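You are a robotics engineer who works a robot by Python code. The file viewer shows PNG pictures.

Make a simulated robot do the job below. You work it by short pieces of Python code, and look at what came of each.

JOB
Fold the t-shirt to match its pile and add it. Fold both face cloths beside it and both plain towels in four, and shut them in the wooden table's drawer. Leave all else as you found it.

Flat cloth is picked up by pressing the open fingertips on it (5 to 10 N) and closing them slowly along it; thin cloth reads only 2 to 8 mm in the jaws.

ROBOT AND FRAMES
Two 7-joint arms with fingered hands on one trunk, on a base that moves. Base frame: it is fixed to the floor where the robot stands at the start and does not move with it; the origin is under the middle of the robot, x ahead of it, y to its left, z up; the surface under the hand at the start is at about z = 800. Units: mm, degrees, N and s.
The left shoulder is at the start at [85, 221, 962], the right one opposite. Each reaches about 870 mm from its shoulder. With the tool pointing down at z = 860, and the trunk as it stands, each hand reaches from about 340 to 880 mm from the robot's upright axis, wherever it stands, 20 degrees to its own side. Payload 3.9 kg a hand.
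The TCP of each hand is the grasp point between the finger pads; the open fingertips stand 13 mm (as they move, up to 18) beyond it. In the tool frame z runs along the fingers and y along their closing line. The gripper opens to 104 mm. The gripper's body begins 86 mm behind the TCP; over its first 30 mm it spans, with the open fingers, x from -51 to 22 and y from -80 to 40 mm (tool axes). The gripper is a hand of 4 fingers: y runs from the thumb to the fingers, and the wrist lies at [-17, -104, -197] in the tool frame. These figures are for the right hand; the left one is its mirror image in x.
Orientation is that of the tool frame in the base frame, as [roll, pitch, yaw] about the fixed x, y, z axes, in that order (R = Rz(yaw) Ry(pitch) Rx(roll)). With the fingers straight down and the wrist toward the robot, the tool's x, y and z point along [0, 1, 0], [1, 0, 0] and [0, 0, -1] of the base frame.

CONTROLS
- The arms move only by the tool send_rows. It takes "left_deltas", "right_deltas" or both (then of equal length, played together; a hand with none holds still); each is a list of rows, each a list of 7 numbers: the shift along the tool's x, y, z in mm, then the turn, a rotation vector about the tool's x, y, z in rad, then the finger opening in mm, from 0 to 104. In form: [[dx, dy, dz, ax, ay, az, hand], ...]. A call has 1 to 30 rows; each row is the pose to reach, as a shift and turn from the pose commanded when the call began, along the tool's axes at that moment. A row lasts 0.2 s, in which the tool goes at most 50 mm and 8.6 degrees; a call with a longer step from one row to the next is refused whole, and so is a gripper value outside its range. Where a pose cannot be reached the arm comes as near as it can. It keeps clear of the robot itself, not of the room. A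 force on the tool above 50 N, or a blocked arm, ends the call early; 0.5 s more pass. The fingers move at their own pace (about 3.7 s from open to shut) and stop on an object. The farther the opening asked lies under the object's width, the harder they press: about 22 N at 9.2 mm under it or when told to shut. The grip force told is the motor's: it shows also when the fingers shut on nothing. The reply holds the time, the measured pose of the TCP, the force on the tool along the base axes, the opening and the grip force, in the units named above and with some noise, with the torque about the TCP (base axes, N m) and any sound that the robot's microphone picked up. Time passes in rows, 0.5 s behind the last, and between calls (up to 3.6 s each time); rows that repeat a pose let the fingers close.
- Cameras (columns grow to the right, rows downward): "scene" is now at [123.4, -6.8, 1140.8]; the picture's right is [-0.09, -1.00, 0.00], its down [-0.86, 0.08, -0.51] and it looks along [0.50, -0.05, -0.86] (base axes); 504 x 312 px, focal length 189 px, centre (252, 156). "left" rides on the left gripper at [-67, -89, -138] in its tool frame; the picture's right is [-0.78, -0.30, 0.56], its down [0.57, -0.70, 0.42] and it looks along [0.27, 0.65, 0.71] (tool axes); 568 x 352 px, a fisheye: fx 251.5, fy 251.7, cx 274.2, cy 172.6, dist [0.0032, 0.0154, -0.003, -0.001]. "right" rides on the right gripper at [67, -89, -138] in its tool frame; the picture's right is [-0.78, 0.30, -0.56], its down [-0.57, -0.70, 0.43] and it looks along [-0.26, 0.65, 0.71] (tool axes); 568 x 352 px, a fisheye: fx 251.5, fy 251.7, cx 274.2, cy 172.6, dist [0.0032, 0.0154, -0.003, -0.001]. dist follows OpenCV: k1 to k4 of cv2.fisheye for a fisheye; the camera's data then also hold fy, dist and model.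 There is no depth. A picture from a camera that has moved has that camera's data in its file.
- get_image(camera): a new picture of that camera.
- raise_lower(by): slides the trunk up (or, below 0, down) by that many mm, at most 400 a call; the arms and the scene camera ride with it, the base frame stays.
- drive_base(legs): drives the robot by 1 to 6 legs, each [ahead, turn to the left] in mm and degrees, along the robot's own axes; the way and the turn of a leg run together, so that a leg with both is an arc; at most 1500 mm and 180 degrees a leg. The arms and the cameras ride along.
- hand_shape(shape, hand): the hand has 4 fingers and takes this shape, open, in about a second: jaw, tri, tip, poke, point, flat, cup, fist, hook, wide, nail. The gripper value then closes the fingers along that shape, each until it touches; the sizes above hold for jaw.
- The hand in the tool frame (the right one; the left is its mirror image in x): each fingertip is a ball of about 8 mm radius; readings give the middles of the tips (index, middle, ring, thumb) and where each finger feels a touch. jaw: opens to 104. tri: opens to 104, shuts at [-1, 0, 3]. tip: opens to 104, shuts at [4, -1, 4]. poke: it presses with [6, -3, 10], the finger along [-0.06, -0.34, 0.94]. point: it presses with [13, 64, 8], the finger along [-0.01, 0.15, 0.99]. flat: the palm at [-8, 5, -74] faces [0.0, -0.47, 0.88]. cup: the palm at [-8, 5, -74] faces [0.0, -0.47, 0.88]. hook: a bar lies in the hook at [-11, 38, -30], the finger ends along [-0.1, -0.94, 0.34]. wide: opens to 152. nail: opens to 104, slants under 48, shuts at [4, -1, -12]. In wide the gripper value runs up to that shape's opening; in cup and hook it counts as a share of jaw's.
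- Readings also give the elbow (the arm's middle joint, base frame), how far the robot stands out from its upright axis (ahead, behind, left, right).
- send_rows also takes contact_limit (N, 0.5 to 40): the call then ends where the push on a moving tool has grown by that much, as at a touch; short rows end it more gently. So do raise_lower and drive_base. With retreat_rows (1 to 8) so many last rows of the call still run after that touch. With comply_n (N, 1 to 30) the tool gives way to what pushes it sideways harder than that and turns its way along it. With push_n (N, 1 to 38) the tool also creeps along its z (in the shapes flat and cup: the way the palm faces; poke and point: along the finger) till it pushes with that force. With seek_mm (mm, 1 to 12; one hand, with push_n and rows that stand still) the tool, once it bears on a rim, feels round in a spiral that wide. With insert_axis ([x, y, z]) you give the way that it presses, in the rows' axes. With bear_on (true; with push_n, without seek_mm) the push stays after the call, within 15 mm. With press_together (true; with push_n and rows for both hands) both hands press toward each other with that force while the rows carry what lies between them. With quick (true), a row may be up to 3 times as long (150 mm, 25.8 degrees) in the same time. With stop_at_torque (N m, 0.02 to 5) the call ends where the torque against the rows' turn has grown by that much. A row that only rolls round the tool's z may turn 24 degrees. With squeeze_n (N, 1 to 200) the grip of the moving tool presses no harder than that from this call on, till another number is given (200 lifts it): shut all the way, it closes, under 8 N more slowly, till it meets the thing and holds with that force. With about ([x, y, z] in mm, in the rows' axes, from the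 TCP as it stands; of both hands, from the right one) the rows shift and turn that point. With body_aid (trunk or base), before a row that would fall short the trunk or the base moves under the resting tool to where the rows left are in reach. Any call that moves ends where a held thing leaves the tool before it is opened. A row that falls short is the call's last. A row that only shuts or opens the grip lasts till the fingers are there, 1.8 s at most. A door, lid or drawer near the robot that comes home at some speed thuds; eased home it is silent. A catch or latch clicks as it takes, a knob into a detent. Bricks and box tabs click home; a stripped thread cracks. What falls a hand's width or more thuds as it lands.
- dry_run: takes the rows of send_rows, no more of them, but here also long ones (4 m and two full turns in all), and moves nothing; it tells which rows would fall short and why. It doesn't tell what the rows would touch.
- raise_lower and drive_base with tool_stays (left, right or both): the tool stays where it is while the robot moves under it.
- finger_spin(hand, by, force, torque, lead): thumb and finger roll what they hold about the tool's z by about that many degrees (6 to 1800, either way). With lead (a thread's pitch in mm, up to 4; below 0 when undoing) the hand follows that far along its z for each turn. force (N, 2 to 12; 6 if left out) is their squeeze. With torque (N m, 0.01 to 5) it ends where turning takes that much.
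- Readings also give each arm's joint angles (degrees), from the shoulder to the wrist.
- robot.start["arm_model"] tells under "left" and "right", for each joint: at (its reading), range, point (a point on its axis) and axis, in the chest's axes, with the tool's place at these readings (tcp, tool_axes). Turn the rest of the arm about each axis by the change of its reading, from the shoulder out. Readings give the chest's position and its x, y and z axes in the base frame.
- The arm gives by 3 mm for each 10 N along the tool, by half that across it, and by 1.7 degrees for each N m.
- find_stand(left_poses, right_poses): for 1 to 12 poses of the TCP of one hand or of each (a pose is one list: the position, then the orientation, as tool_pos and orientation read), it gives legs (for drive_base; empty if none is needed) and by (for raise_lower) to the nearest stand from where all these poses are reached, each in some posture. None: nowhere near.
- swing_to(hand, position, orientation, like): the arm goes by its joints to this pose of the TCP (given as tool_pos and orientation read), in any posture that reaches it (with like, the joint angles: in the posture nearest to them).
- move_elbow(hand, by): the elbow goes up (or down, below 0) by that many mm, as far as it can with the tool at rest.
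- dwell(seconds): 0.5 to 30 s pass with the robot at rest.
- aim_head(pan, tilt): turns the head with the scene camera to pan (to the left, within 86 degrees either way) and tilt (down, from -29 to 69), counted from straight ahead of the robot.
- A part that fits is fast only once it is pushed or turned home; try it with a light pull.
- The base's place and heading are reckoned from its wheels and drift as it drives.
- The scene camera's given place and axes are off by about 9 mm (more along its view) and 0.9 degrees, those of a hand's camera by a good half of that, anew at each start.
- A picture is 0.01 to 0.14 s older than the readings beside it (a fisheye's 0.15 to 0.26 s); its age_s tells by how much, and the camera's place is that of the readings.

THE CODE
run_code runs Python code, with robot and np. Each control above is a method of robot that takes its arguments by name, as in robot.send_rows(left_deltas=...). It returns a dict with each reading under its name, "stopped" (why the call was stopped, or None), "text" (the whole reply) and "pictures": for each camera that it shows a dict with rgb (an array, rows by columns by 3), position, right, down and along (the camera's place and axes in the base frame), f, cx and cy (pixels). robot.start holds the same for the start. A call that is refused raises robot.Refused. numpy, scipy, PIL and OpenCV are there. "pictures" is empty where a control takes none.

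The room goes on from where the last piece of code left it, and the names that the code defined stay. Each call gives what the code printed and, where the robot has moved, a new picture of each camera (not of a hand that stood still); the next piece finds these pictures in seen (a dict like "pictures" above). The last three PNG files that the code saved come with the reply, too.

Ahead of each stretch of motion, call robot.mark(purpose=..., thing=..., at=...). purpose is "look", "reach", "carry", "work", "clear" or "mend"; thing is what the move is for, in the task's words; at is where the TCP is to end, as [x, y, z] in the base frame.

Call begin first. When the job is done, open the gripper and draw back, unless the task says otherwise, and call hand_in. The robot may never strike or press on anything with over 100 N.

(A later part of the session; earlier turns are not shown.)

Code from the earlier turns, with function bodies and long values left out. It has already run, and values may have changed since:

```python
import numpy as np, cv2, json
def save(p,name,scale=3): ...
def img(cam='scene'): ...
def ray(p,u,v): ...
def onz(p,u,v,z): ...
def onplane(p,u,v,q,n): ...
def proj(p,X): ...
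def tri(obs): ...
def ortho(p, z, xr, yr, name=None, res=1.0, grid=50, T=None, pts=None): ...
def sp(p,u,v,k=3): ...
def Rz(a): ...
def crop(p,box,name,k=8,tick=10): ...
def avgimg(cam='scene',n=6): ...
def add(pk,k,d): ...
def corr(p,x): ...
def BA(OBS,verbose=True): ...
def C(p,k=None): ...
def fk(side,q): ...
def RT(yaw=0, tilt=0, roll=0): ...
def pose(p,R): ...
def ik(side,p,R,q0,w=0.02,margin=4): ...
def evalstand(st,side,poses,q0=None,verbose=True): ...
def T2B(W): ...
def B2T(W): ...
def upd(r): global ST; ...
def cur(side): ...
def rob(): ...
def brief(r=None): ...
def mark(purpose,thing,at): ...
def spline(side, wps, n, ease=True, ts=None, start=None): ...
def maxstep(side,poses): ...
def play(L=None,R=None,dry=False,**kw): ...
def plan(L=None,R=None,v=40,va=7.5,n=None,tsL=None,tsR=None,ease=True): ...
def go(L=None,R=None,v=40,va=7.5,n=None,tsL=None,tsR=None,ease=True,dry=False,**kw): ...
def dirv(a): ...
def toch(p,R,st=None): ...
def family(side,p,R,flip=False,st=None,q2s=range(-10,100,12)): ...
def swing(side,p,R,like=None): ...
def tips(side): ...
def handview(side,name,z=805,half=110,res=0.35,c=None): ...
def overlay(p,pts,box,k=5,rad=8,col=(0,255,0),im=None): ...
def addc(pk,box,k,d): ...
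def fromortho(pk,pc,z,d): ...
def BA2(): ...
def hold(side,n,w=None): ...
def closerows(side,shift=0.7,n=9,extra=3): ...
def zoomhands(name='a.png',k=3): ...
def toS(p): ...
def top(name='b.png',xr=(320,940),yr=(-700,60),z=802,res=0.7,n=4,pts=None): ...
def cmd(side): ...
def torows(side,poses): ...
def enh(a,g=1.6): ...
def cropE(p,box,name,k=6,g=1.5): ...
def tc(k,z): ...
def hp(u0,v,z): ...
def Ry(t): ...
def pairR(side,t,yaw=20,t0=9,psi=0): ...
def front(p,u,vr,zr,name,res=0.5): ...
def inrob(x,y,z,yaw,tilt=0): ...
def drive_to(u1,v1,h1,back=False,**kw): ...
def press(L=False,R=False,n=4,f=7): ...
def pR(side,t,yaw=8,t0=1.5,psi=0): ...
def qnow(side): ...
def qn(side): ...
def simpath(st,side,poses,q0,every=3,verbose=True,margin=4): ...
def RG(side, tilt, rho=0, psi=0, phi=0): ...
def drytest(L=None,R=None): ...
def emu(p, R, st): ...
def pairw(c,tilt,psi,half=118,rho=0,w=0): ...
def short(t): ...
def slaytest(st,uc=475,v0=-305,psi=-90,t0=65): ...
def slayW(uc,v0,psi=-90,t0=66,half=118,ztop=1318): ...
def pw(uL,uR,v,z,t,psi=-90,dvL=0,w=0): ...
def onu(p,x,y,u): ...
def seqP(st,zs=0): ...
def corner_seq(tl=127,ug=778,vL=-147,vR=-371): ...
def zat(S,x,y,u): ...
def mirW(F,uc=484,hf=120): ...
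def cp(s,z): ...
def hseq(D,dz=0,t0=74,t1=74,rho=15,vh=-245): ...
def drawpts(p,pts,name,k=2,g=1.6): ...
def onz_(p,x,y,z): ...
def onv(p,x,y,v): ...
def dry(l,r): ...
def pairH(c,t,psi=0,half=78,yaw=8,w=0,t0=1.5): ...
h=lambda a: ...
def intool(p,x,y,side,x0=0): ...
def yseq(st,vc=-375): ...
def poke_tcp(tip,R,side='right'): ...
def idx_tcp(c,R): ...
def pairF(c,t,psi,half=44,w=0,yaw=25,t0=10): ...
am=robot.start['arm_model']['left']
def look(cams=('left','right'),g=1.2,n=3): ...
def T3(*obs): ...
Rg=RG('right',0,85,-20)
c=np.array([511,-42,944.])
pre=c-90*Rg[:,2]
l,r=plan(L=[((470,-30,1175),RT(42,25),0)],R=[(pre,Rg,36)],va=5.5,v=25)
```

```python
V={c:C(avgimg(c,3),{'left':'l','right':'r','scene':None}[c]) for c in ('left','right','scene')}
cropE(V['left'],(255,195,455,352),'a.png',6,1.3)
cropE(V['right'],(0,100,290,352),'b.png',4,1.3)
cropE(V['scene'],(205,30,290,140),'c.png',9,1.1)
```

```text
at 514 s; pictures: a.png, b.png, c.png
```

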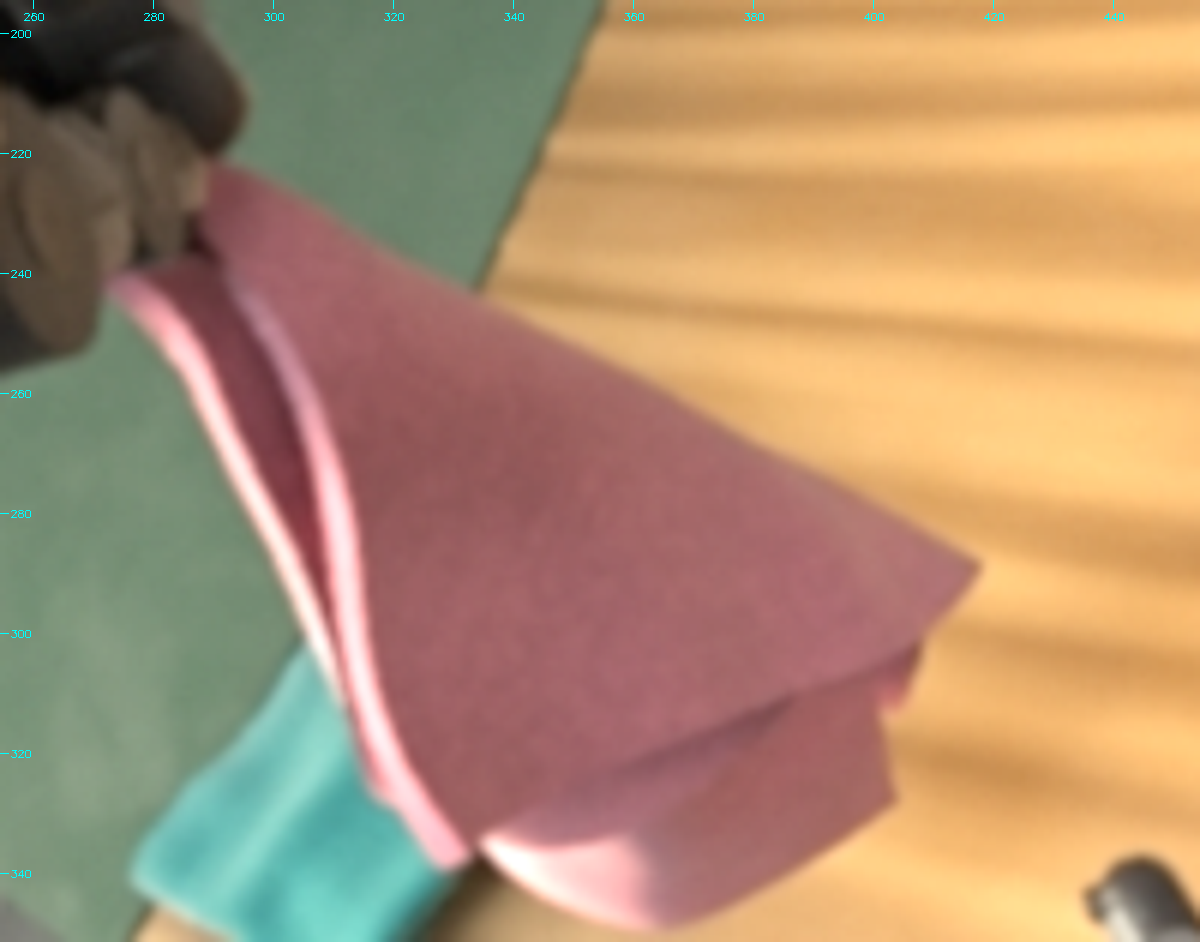

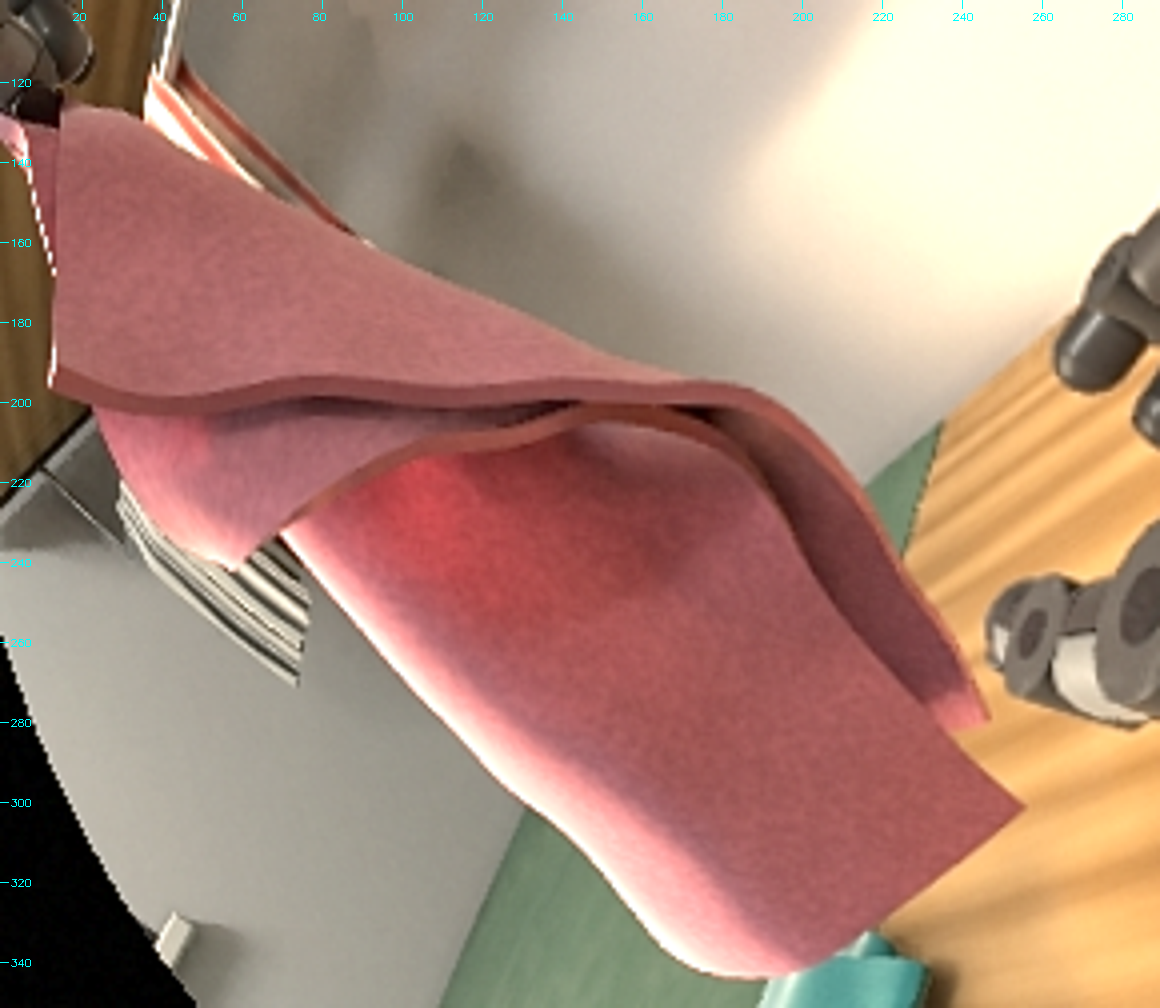

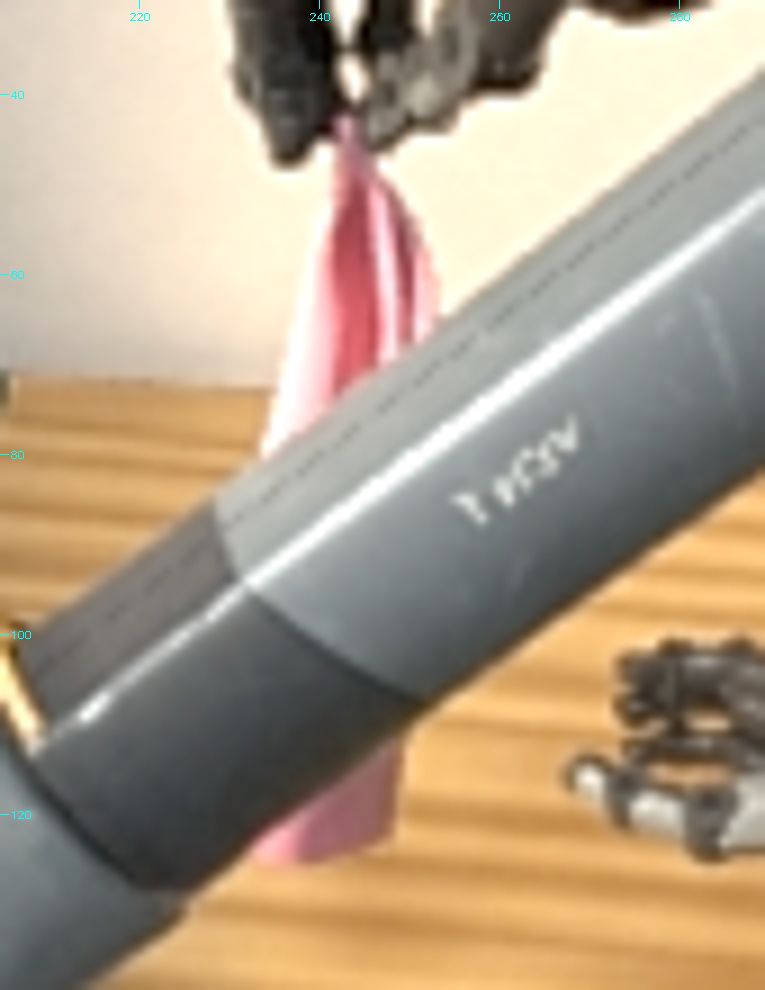

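```python
S,Lc,Rc=V['scene'],V['left'],V['right']
print('D',T3((Rc,255.5,301),(Lc,404,328)),T3((Rc,255.5,301),(S,248.3,123)),T3((Rc,255.5,301),(Lc,404,328),(S,248.3,123)))
print('C',T3((Rc,247,279),(Lc,404,313)))
print('A',T3((Rc,13,195),(Lc,331,338)))
print('B',T3((Rc,58,241),(Lc,336,335)),T3((Rc,58,241),(Lc,318,327)))
print('outer bulge',T3((Rc,190,197),(Lc,418,289)))
print('inner bottom far',T3((Rc,192,343),(Lc,366,349)),T3((Rc,192,343),(S,235,125)),T3((Lc,366,349),(S,235,125)))
def epi(p1,xy,p2,zs):
    for z in zs:
        X=onz_(p1,xy[0],xy[1],z); print('   ',X.round(),proj(p2,T2B(X)).round(1),proj(S,T2B(X)).round(1))
print('inner side edge pts'); 
for xy in ((232,278),(215,258),(199,232)):
    print(xy); o,d=ray(Rc,*xy)
    for t in (200,215,230,245,260):
        X=o+d*t; print('   ',B2T(X).round(),proj(Lc,X).round(1),proj(S,X).round(1))
print(tips('right').round())
```

```text
D (array([477., -32., 889.]), [1.5, 1.5]) (array([476., -35., 888.]), [2.8, 2.8]) (array([476., -33., 887.]), [2.5, 2.1, 3.4])
C (array([497., -30., 902.]), [2.6, 2.6])
A (array([ 418.,  -59., 1099.]), [0.6, 0.6])
B (array([ 424.,  -38., 1062.]), [0.8, 0.8]) (array([ 427.,  -20., 1066.]), [4.1, 4.1])
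outer bulge (array([ 503.,  -74., 1000.]), [2.0, 2.0])
inner bottom far (array([425.,  -5., 928.]), [2.7, 2.7]) (array([425.,   7., 922.]), [1.6, 1.6]) (array([430.,   5., 913.]), [3.6, 3.6])
inner side edge pts
(232, 278)
    [463. -69. 941.] [416.4 333.7] [257.6 114.6]
    [471. -58. 935.] [411.8 327.2] [254.7 114.2]
    [479. -47. 928.] [407.5 321. ] [251.8 113.8]
    [487. -36. 922.] [403.5 315.3] [249.  113.4]
    [495. -25. 916.] [399.7 309.9] [246.3 113. ]
(215, 258)
    [473. -67. 959.] [414.4 322.5] [257.5 108.9]
    [482. -56. 954.] [409.5 315.2] [254.5 108.1]
    [491. -45. 949.] [404.9 308.4] [251.6 107.3]
    [499. -34. 944.] [400.6 302. ] [248.7 106.6]
    [508. -23. 939.] [396.5 296. ] [246.  105.9]
(199, 232)
    [485. -69. 979.] [415.  308.5] [258.5 102. ]
    [494. -58. 976.] [409.8 300.3] [255.5 100.8]
    [504. -47. 972.] [404.8 292.6] [252.6  99.6]
    [514. -36. 969.] [400.1 285.4] [249.7  98.4]
    [523. -25. 965.] [395.7 278.6] [247.   97.3]
[[ 507. -131.  959.]
 [ 506. -133.  941.]
 [ 505. -138.  920.]
 [ 455. -114.  951.]]
at 514 s; pictures: none, as the robot has not moved
```

```python
for xy in ((240,263),(228,245),(218,226)):
    print(xy); o,d=ray(Rc,*xy)
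    for t in (225,235,245,255,265):
        X=o+d*t; print('   ',B2T(X).round(),proj(Lc,X).round(1))
Rg=RG('right',0,95,28)
thumb_goal=np.array([500,-42,932.])
pre=thumb_goal+28*Rg[:,1]-48*dirv(105)
l,r=plan(R=[(pre,Rg,40)],va=6,v=25)
print(pre,len(r),dry(None,r)); simpath(rob(),'right',r,qn('right'),every=4)
print(dry(None,plan(R=[(pre,Rg,40),(pre+65*dirv(115),Rg,40)])[1]))
if dry(None,r).startswith('every'):
    mark('reach','face cloths',pre); play(None,r); brief(); print(tips('right').round())
    V={c:C(avgimg(c,2),{'left':'l','right':'r','scene':None}[c]) for c in ('left','right','scene')}
    cropE(V['left'],(340,240,500,352),'a.png',7,1.3)
    cropE(V['right'],(90,110,360,352),'b.png',4,1.3)
    cropE(V['scene'],(215,85,300,140),'c.png',10,1.1)
```

```text
(240, 263)
    [489. -60. 931.] [418.1 315.5]
    [495. -53. 927.] [415.5 311.4]
    [501. -46. 923.] [413.  307.4]
    [506. -39. 919.] [410.5 303.6]
    [512. -32. 914.] [408.2 300. ]
(228, 245)
    [499. -60. 947.] [417.9 304.4]
    [505. -53. 944.] [415.2 299.9]
    [512. -46. 940.] [412.5 295.6]
    [518. -39. 937.] [409.9 291.5]
    [524. -32. 933.] [407.4 287.5]
(218, 226)
    [509. -63. 963.] [419.2 293. ]
    [516. -56. 960.] [416.3 288.1]
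    [523. -49. 957.] [413.5 283.4]
    [530. -42. 955.] [410.8 278.9]
    [536. -35. 952.] [408.2 274.6]
[537.1 -75.2 932. ] 11 every row is in reach
r 3 [ 499. -110.  945.] err 0.0 0.0 q [  7.  22.  -7. 100.  84. -29.  32.] elb [  41. -398.  938.] wr [ 379. -298.  937.]
r 7 [525. -86. 936.] err 0.0 0.0 q [ 29.  19.   2.  64. 108. -61.   6.] elb [ 141. -352.  978.] wr [ 484. -304.  911.]
r 10 [537. -75. 932.] err 1.8 0.3 q [ 54.  16.  16.  21. 100. -81. -11.] elb [ 224. -304. 1069.] wr [ 534. -296.  899.]
every row is in reach
t 516.6 stopped None rob [-155.6 -101.5   10.6 1201.4]
  l [ 470.2  -29.7 1174. ] z [0.31, 0.28, -0.91] yaw 41.9 F [-0.2, 0.4, -0.2] w 0.7 g 21.4 q [69, -1, -40, 79, -17, -115, 69] elb [ 159.   93. 1109.]
  r [535.4 -76.5 932.8] z [-0.45, 0.89, 0.09] yaw 26.8 F [1.3, -0.4, 0.1] w 38.9 g 0.1 q [52, 19, 0, 23, 116, -77, -12] elb [ 220. -316. 1066.]
   | right joints allow a turn about the tool's z of: [60.0, 0.0]
[[559. -61. 943.]
 [558. -59. 922.]
 [559. -60. 901.]
 [509. -87. 933.]]
at 517 s; pictures: scene, right, a.png, b.png, c.png
```

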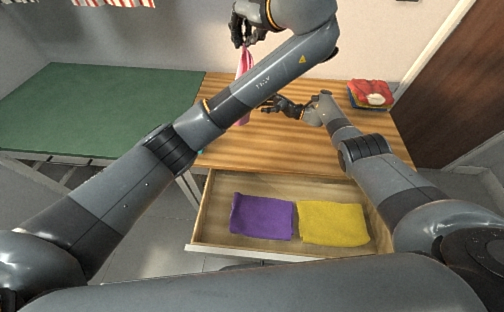

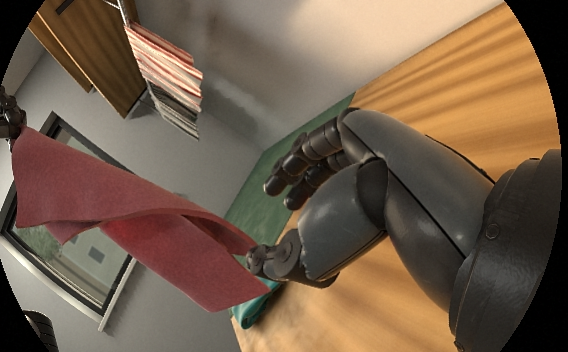

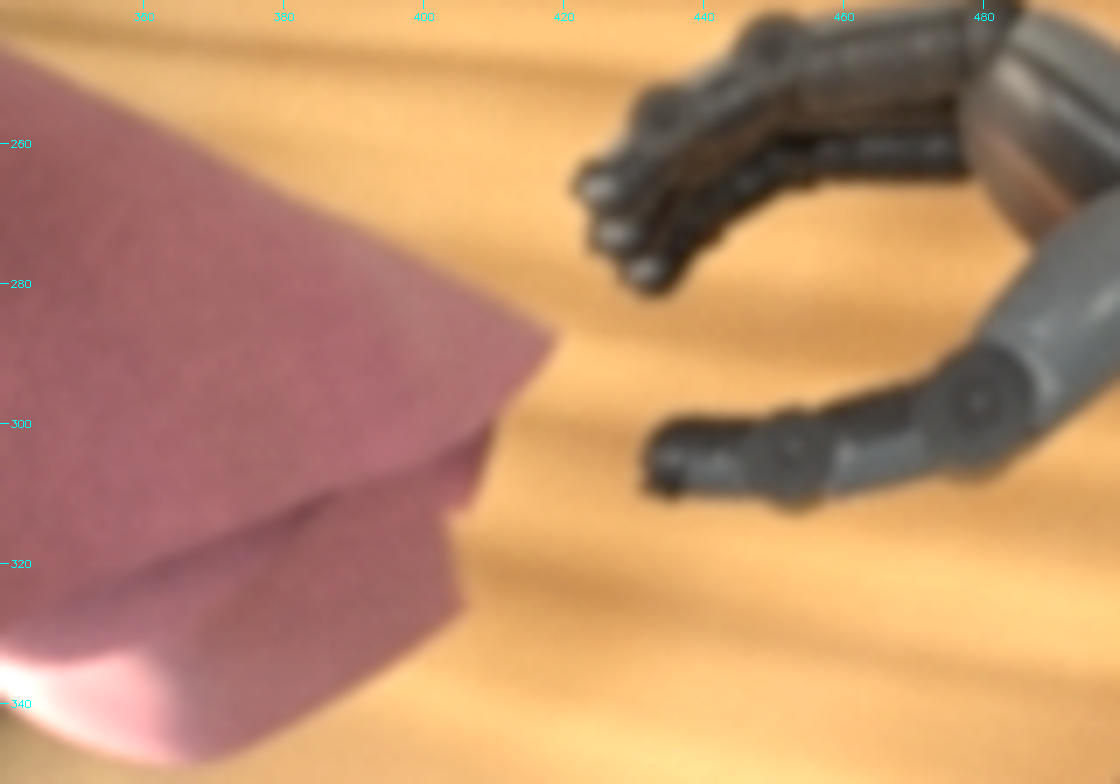

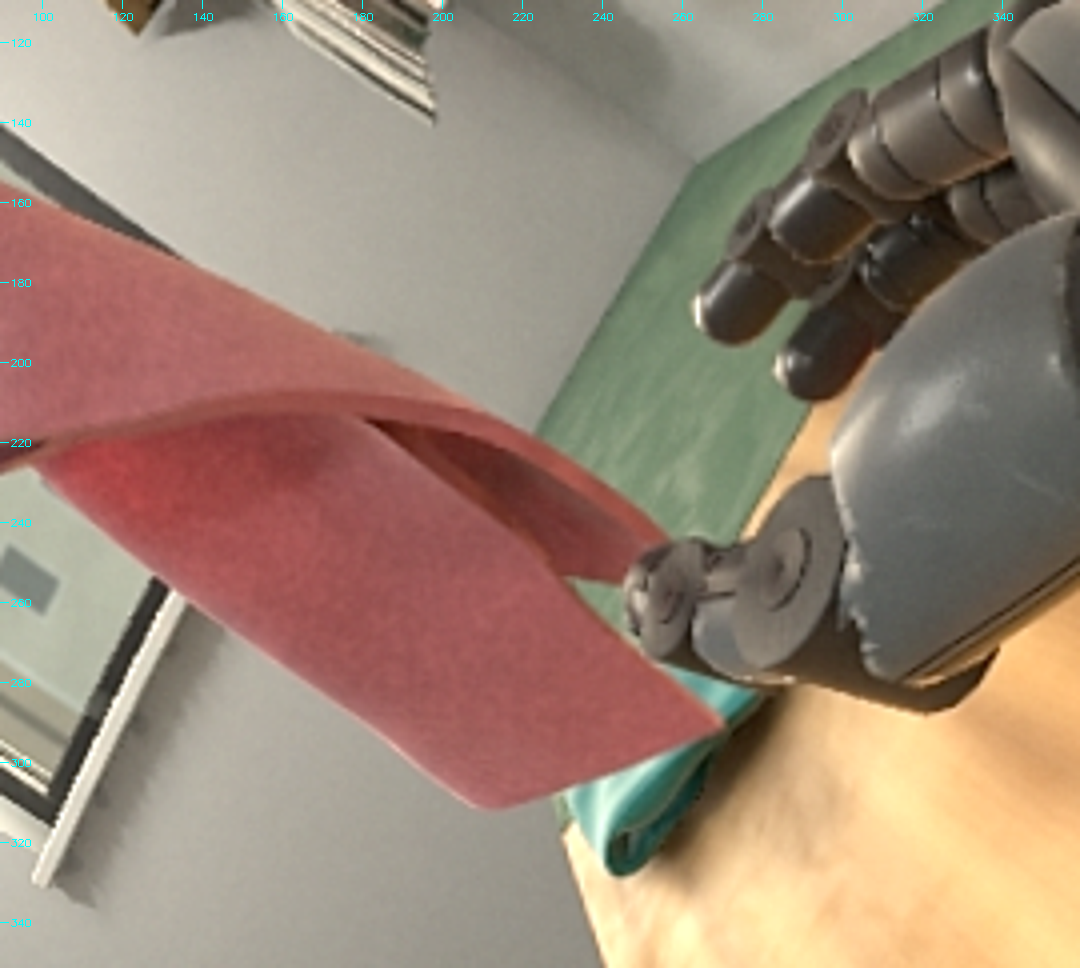

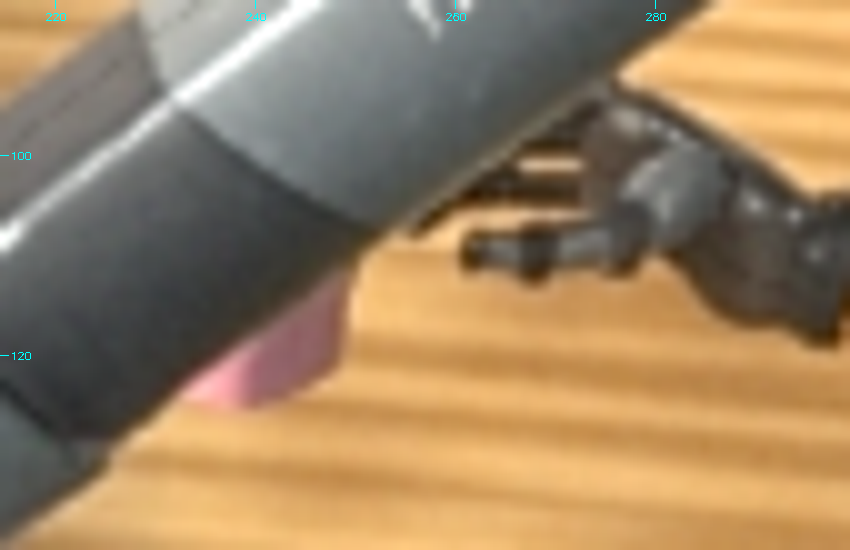

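```python
R0c=Rc; L0c=Lc
V={c:C(avgimg(c,3),{'left':'l','right':'r','scene':None}[c]) for c in ('left','right','scene')}
S,Lc,Rc=V['scene'],V['left'],V['right']
cropE(Lc,(360,250,470,352),'a.png',9,1.3)
cropE(Rc,(160,180,310,330),'b.png',7,1.3)
for t in tips('right'): print(t.round(),proj(Lc,T2B(t)).round(1),proj(Rc,T2B(t)).round(1))
print('D',T3((Rc,270.5,292),(Lc,406,326)))
for X in ((497,-30,902),(503,-31,900),(490,-32,920),(512,-32,914),(520,-36,935)): print(X,proj(Rc,T2B(X)).round(1),proj(Lc,T2B(X)).round(1))
```

```text
[559. -61. 943.] [430.8 263.7] [272.9 184.6]
[558. -59. 922.] [432.7 270.6] [294.1 200.1]
[559. -60. 901.] [436.  276.2] [316.1 213. ]
[509. -87. 933.] [441.  302.9] [258.4 257.9]
D (array([481., -33., 889.]), [1.7, 1.7])
(497, -30, 902) [266.  271.8] [405.3 312.1]
(503, -31, 900) [271.7 267.2] [407.6 308.8]
(490, -32, 920) [244.7 270.3] [401.5 313.3]
(512, -32, 914) [263.6 251.3] [407.7 300.2]
(520, -36, 935) [248.2 231.9] [408.1 290.2]
at 517 s; pictures: a.png, b.png
```

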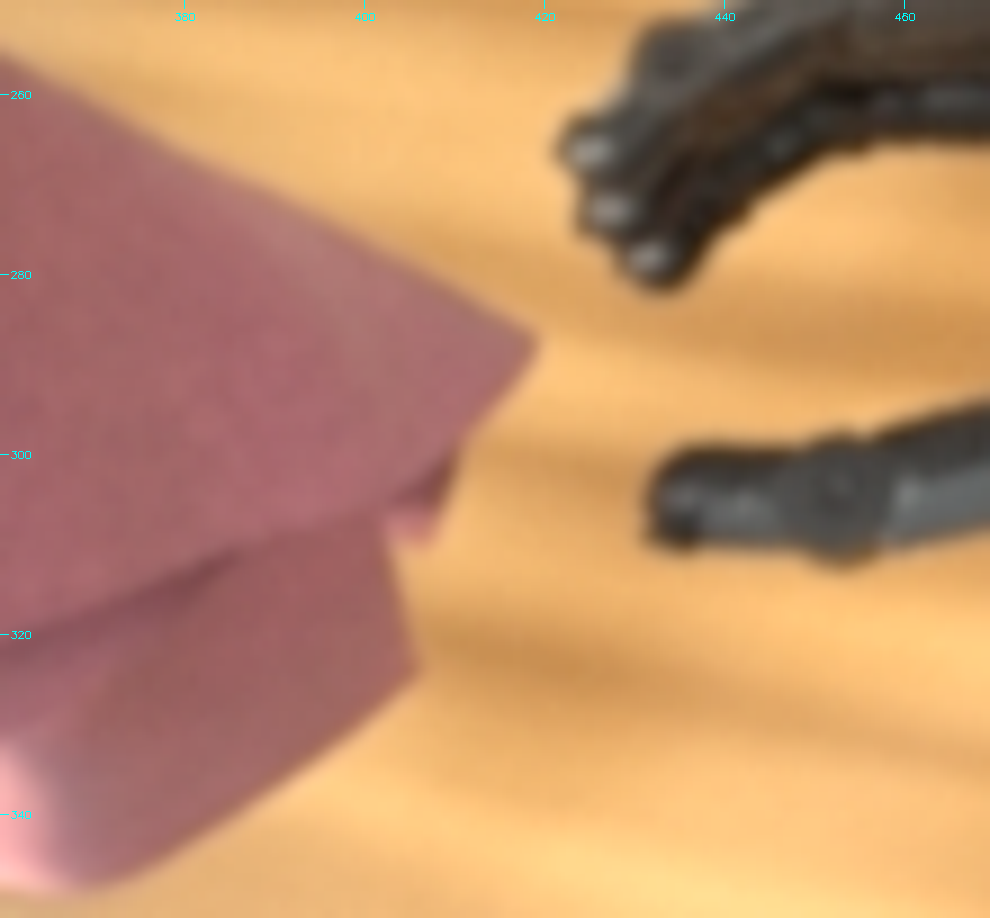

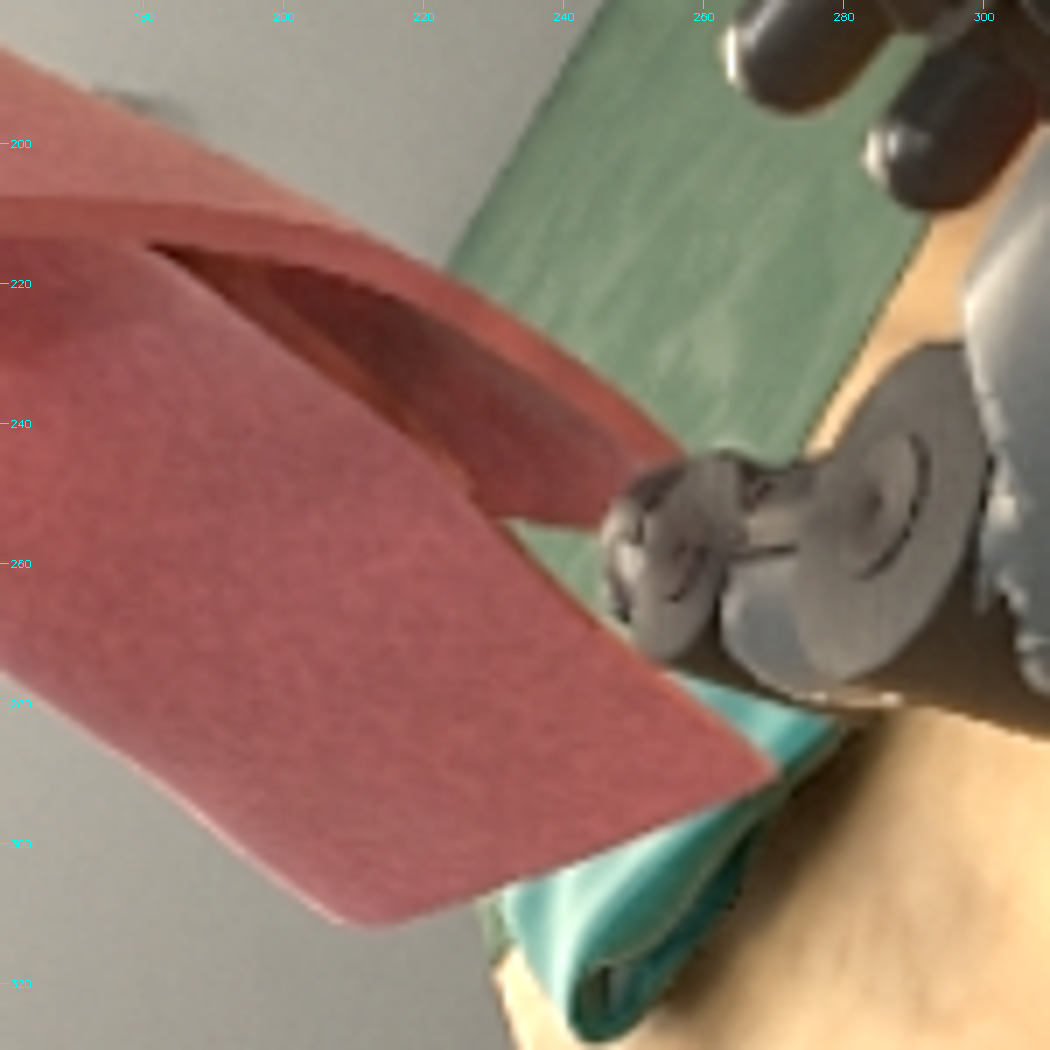

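```python
print('C',T3((Rc,266,257),(R0c,247,279)),T3((Rc,266,257),(Lc,410.5,307)),T3((Rc,266,257),(Lc,410.5,307),(R0c,247,279)))
print('D',T3((Rc,270.5,290),(R0c,255.5,301)),T3((Rc,270.5,290),(Lc,410,321)))
def match(p1,xy,p2,poly,tr=(120,320)):
    o,d=ray(p1,*xy); ts=np.arange(*tr,1.); X=o+ts[:,None]*d; uv=proj(p2,X)
    poly=np.array(poly,float); P=np.vstack([np.linspace(poly[i],poly[i+1],30) for i in range(len(poly)-1)])
    D=np.linalg.norm(uv[:,None]-P[None],axis=2).min(1); i=D.argmin(); return B2T(X[i]).round(),round(D[i],1)
outer0=[(190,197),(205,208),(218,226),(228,245),(240,263),(247,279)]
inner0=[(175,205),(190,218),(199,232),(206,248),(215,258),(232,278),(255.5,301)]
for xy in ((250,242),(235,230),(215,217)): print('outer',match(Rc,xy,R0c,outer0))
for xy in ((252,274),(232,255),(212,234)): print('inner',match(Rc,xy,R0c,inner0))
print('bottom outer',match(Rc,(246,255),R0c,[(247,279),(232,281),(200,290)]),match(Rc,(231,253),R0c,[(247,279),(232,281),(200,290)]))
print('inner bottom',match(Rc,(240,303),R0c,[(255.5,301),(222,329),(195,343)]),match(Rc,(215,312),R0c,[(255.5,301),(222,329),(195,343)]))
```

```text
C (array([506., -23., 901.]), [4.9, 4.9]) (array([506., -38., 910.]), [2.7, 2.7]) (array([505., -32., 905.]), [6.1, 3.6, 6.1])
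D (array([483., -27., 886.]), [1.9, 1.9]) (array([486., -39., 894.]), [0.8, 0.8])
outer (array([514., -40., 930.]), np.float64(0.2))
outer (array([516., -47., 947.]), np.float64(0.2))
outer (array([517., -58., 966.]), np.float64(0.2))
inner (array([490., -30., 912.]), np.float64(0.2))
inner (array([497., -34., 936.]), np.float64(0.1))
inner (array([504., -37., 960.]), np.float64(0.2))
bottom outer (array([498.,   8., 915.]), np.float64(0.3)) (array([491.,  20., 926.]), np.float64(0.5))
inner bottom (array([453.,  -3., 898.]), np.float64(0.3)) (array([435.,  -6., 916.]), np.float64(0.3))
at 517 s; pictures: none, as the robot has not moved
```

```python
Rg=RG('right',0,97,18); y=Rg[:,1]
g1=np.array([507,-48,929.])+26*y; g2=np.array([502,-16,929.])+26*y
l,r=plan(R=[(g1,Rg,36),(g2,Rg,36)],v=12)
print(len(r),dry(None,r))
mark('reach','face cloths',g2); play(None,r); brief(); print(tips('right').round())
V={c:C(avgimg(c,2),{'left':'l','right':'r','scene':None}[c]) for c in ('left','right')}
cropE(V['left'],(340,240,480,352),'a.png',8,1.3)
cropE(V['right'],(130,110,380,352),'b.png',4,1.3)
```

```text
8 every row is in reach
t 519.1 stopped None rob [-155.6 -101.5   10.6 1201.1]
  l [ 470.4  -29.4 1173.9] z [0.31, 0.28, -0.91] yaw 41.9 F [-0.3, 0.4, -0.1] w 0.7 g 22.1 q [69, -1, -40, 79, -17, -115, 69] elb [ 159.   93. 1109.]
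  r [526.9  -7.5 928.3] z [-0.31, 0.94, 0.12] yaw 18.0 F [1.3, -0.6, 0.0] w 36.3 g 0.0 q [37, 15, -8, 51, 120, -55, -4] elb [ 167. -320.  998.]
   | right joints allow a turn about the tool's z of: [80.0, -10.0]
[[551.   3. 938.]
 [550.   6. 919.]
 [550.   5. 896.]
 [501. -13. 928.]]
at 520 s; pictures: scene, right, a.png, b.png
```

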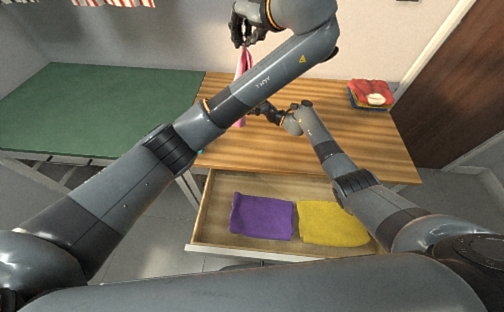

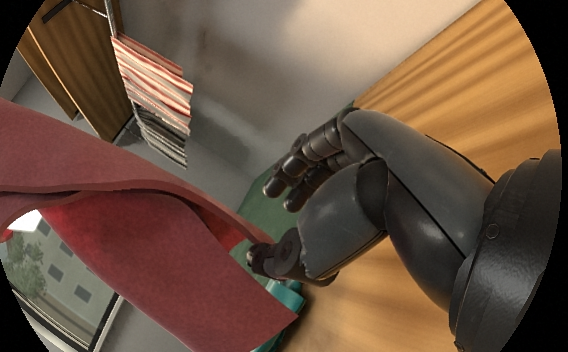

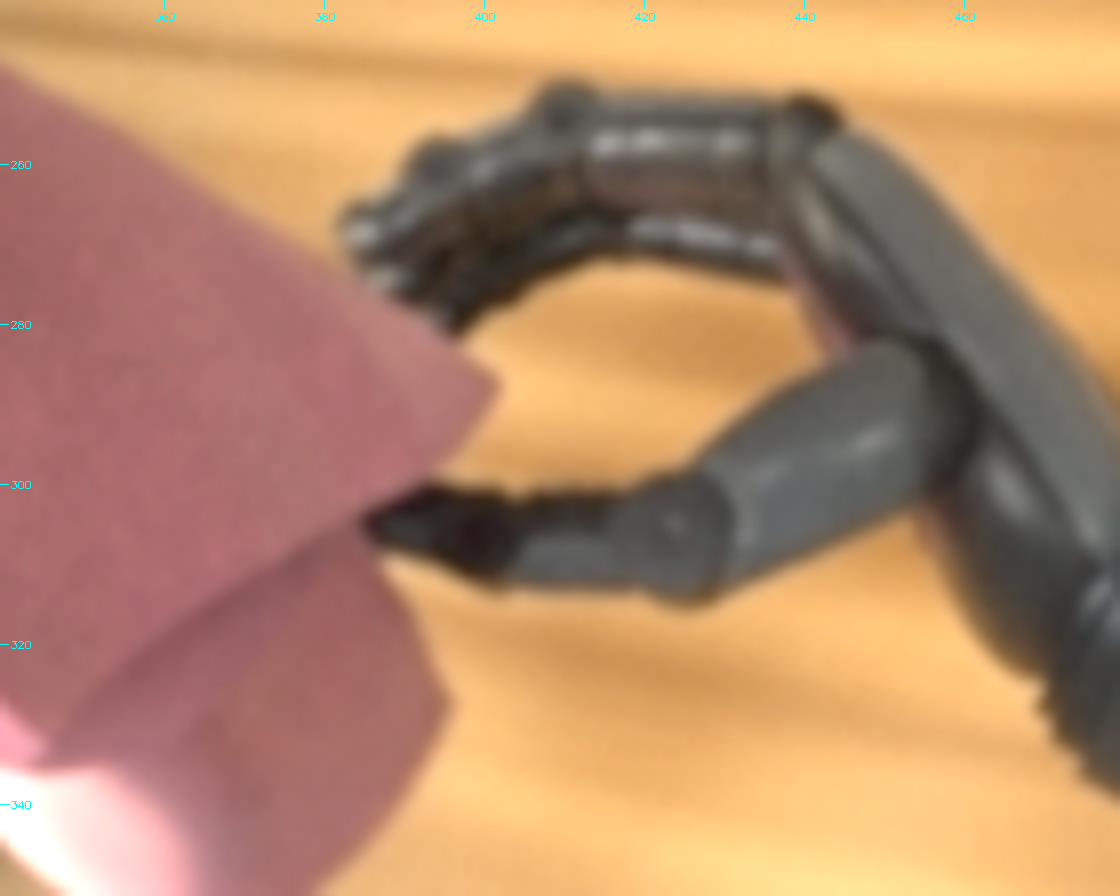

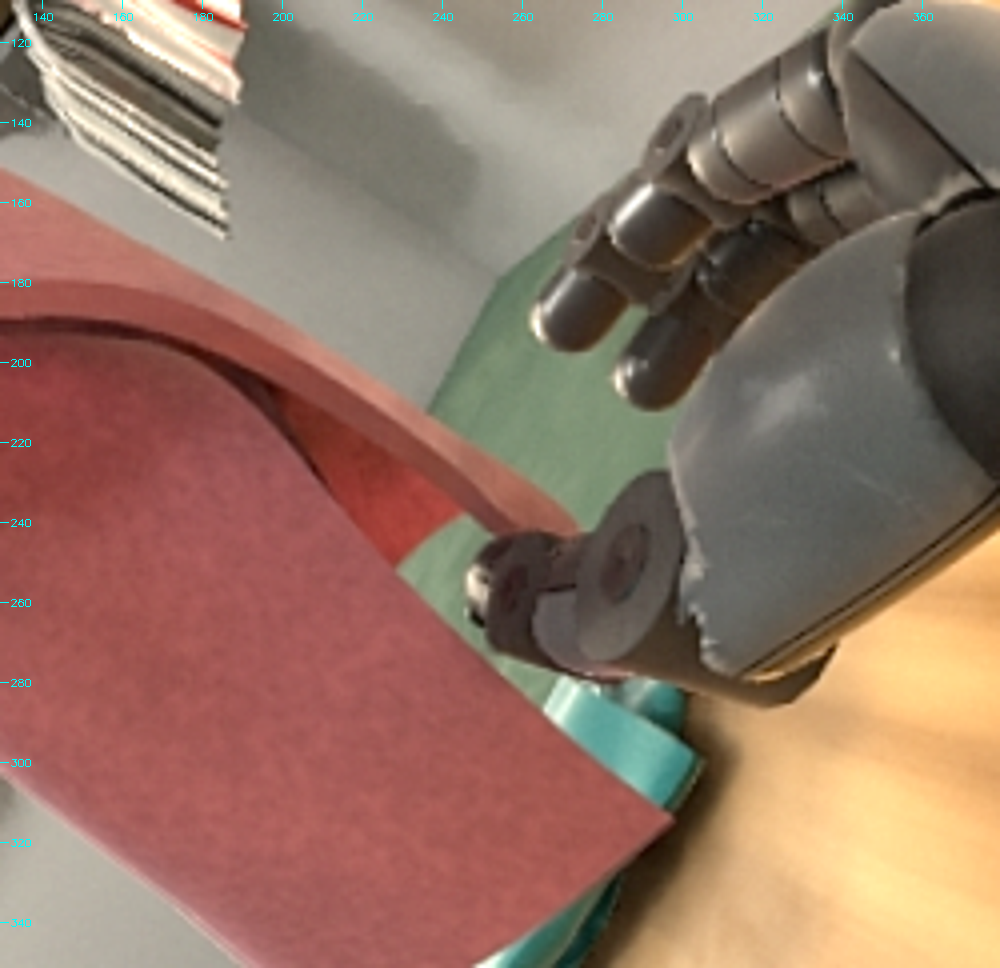

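```python
g1=np.array([497,-42,924.])+26*y; g2=np.array([495,-12,926.])+26*y
l,r=plan(R=[(g1,Rg,36),(g2,Rg,36)],v=9)
mark('mend','face cloths',g2); play(None,r); brief(); print(tips('right').round())
V={c:C(avgimg(c,2),{'left':'l','right':'r','scene':None}[c]) for c in ('left','right')}
cropE(V['left'],(340,240,480,352),'a.png',8,1.3)
cropE(V['right'],(130,110,380,352),'b.png',4,1.3)
```

```text
t 522.0 stopped None rob [-155.6 -101.5   10.6 1201.1]
  l [ 470.4  -29.4 1173.9] z [0.31, 0.28, -0.91] yaw 41.9 F [-0.4, 0.3, -0.2] w 0.7 g 21.7 q [69, -1, -40, 79, -17, -115, 69] elb [ 159.   93. 1109.]
  r [519.7  -3.9 926.2] z [-0.31, 0.94, 0.12] yaw 18.0 F [1.4, -0.4, 0.0] w 36.3 g 0.0 q [35, 15, -8, 54, 119, -54, -4] elb [ 160. -322.  991.]
   | right joints allow a turn about the tool's z of: [90.0, -20.0]
[[544.   7. 936.]
 [543.   9. 917.]
 [542.   9. 894.]
 [494.  -9. 926.]]
at 523 s; pictures: scene, right, a.png, b.png
```

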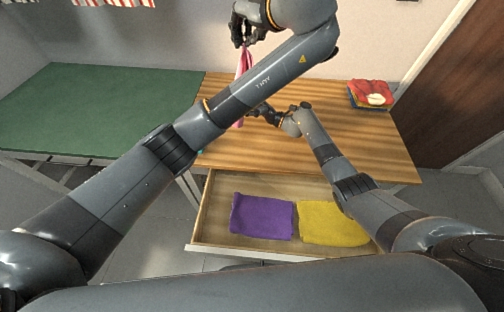

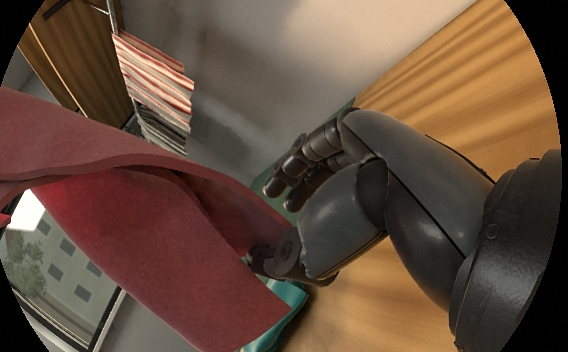

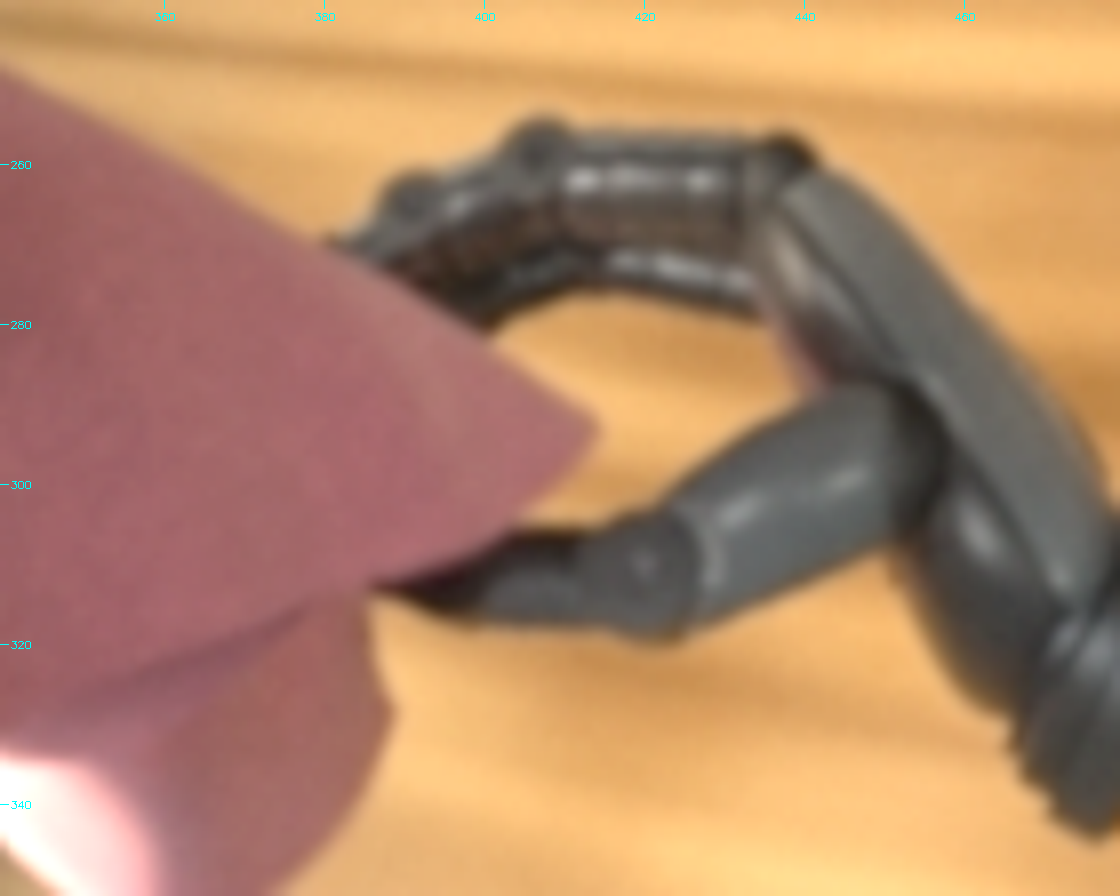

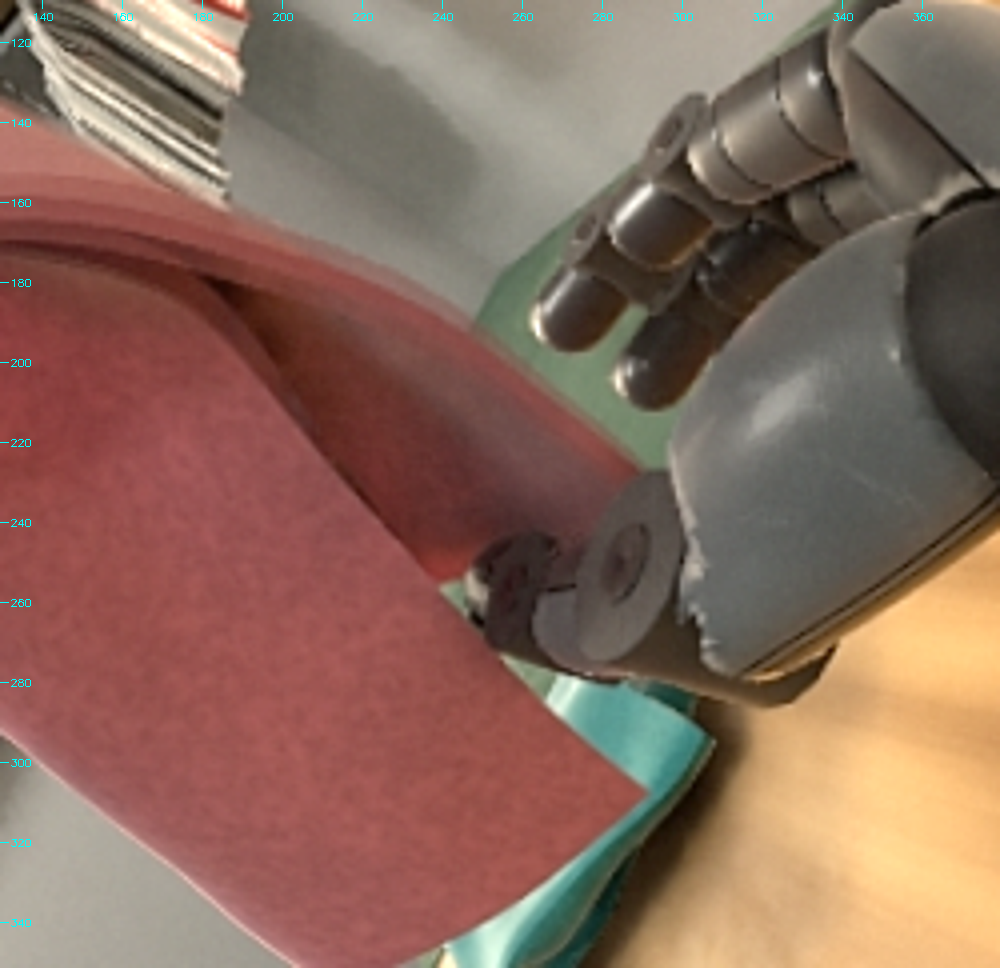

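```python
p,R=cur('right')
mark('reach','face cloths',p-8*y+[0,0,5])
r=spline('right',[(p-8*y+[0,0,5],R,0)],7,False,None)
play(None,r+[r[-1]]*2); brief()
V={c:C(avgimg(c,2),{'left':'l','right':'r','scene':None}[c]) for c in ('left','right')}
cropE(V['left'],(340,240,480,352),'a.png',8,1.3)
cropE(V['right'],(130,110,380,352),'b.png',4,1.3)
```

```text
t 525.1 stopped None rob [-155.6 -101.5   10.6 1201.1]
  l [ 470.3  -29.6 1174. ] z [0.31, 0.28, -0.91] yaw 41.9 F [-0.4, 0.4, -0.2] w 0.7 g 22.2 q [69, -1, -40, 79, -17, -115, 69] elb [ 159.   93. 1109.]
  r [512.1  -6.7 931.9] z [-0.31, 0.94, 0.12] yaw 18.0 F [1.4, -0.4, 0.2] w 0.0 g 22.4 q [33, 16, -9, 59, 118, -52, -1] elb [ 150. -330.  984.]
   | left_mean force: [-0.32, 0.28, -0.2]
   | right_mean force: [1.38, -0.46, 0.1]
   | right joints allow a turn about the tool's z of: [90.0, -20.0]
at 526 s; pictures: scene, right, a.png, b.png
```

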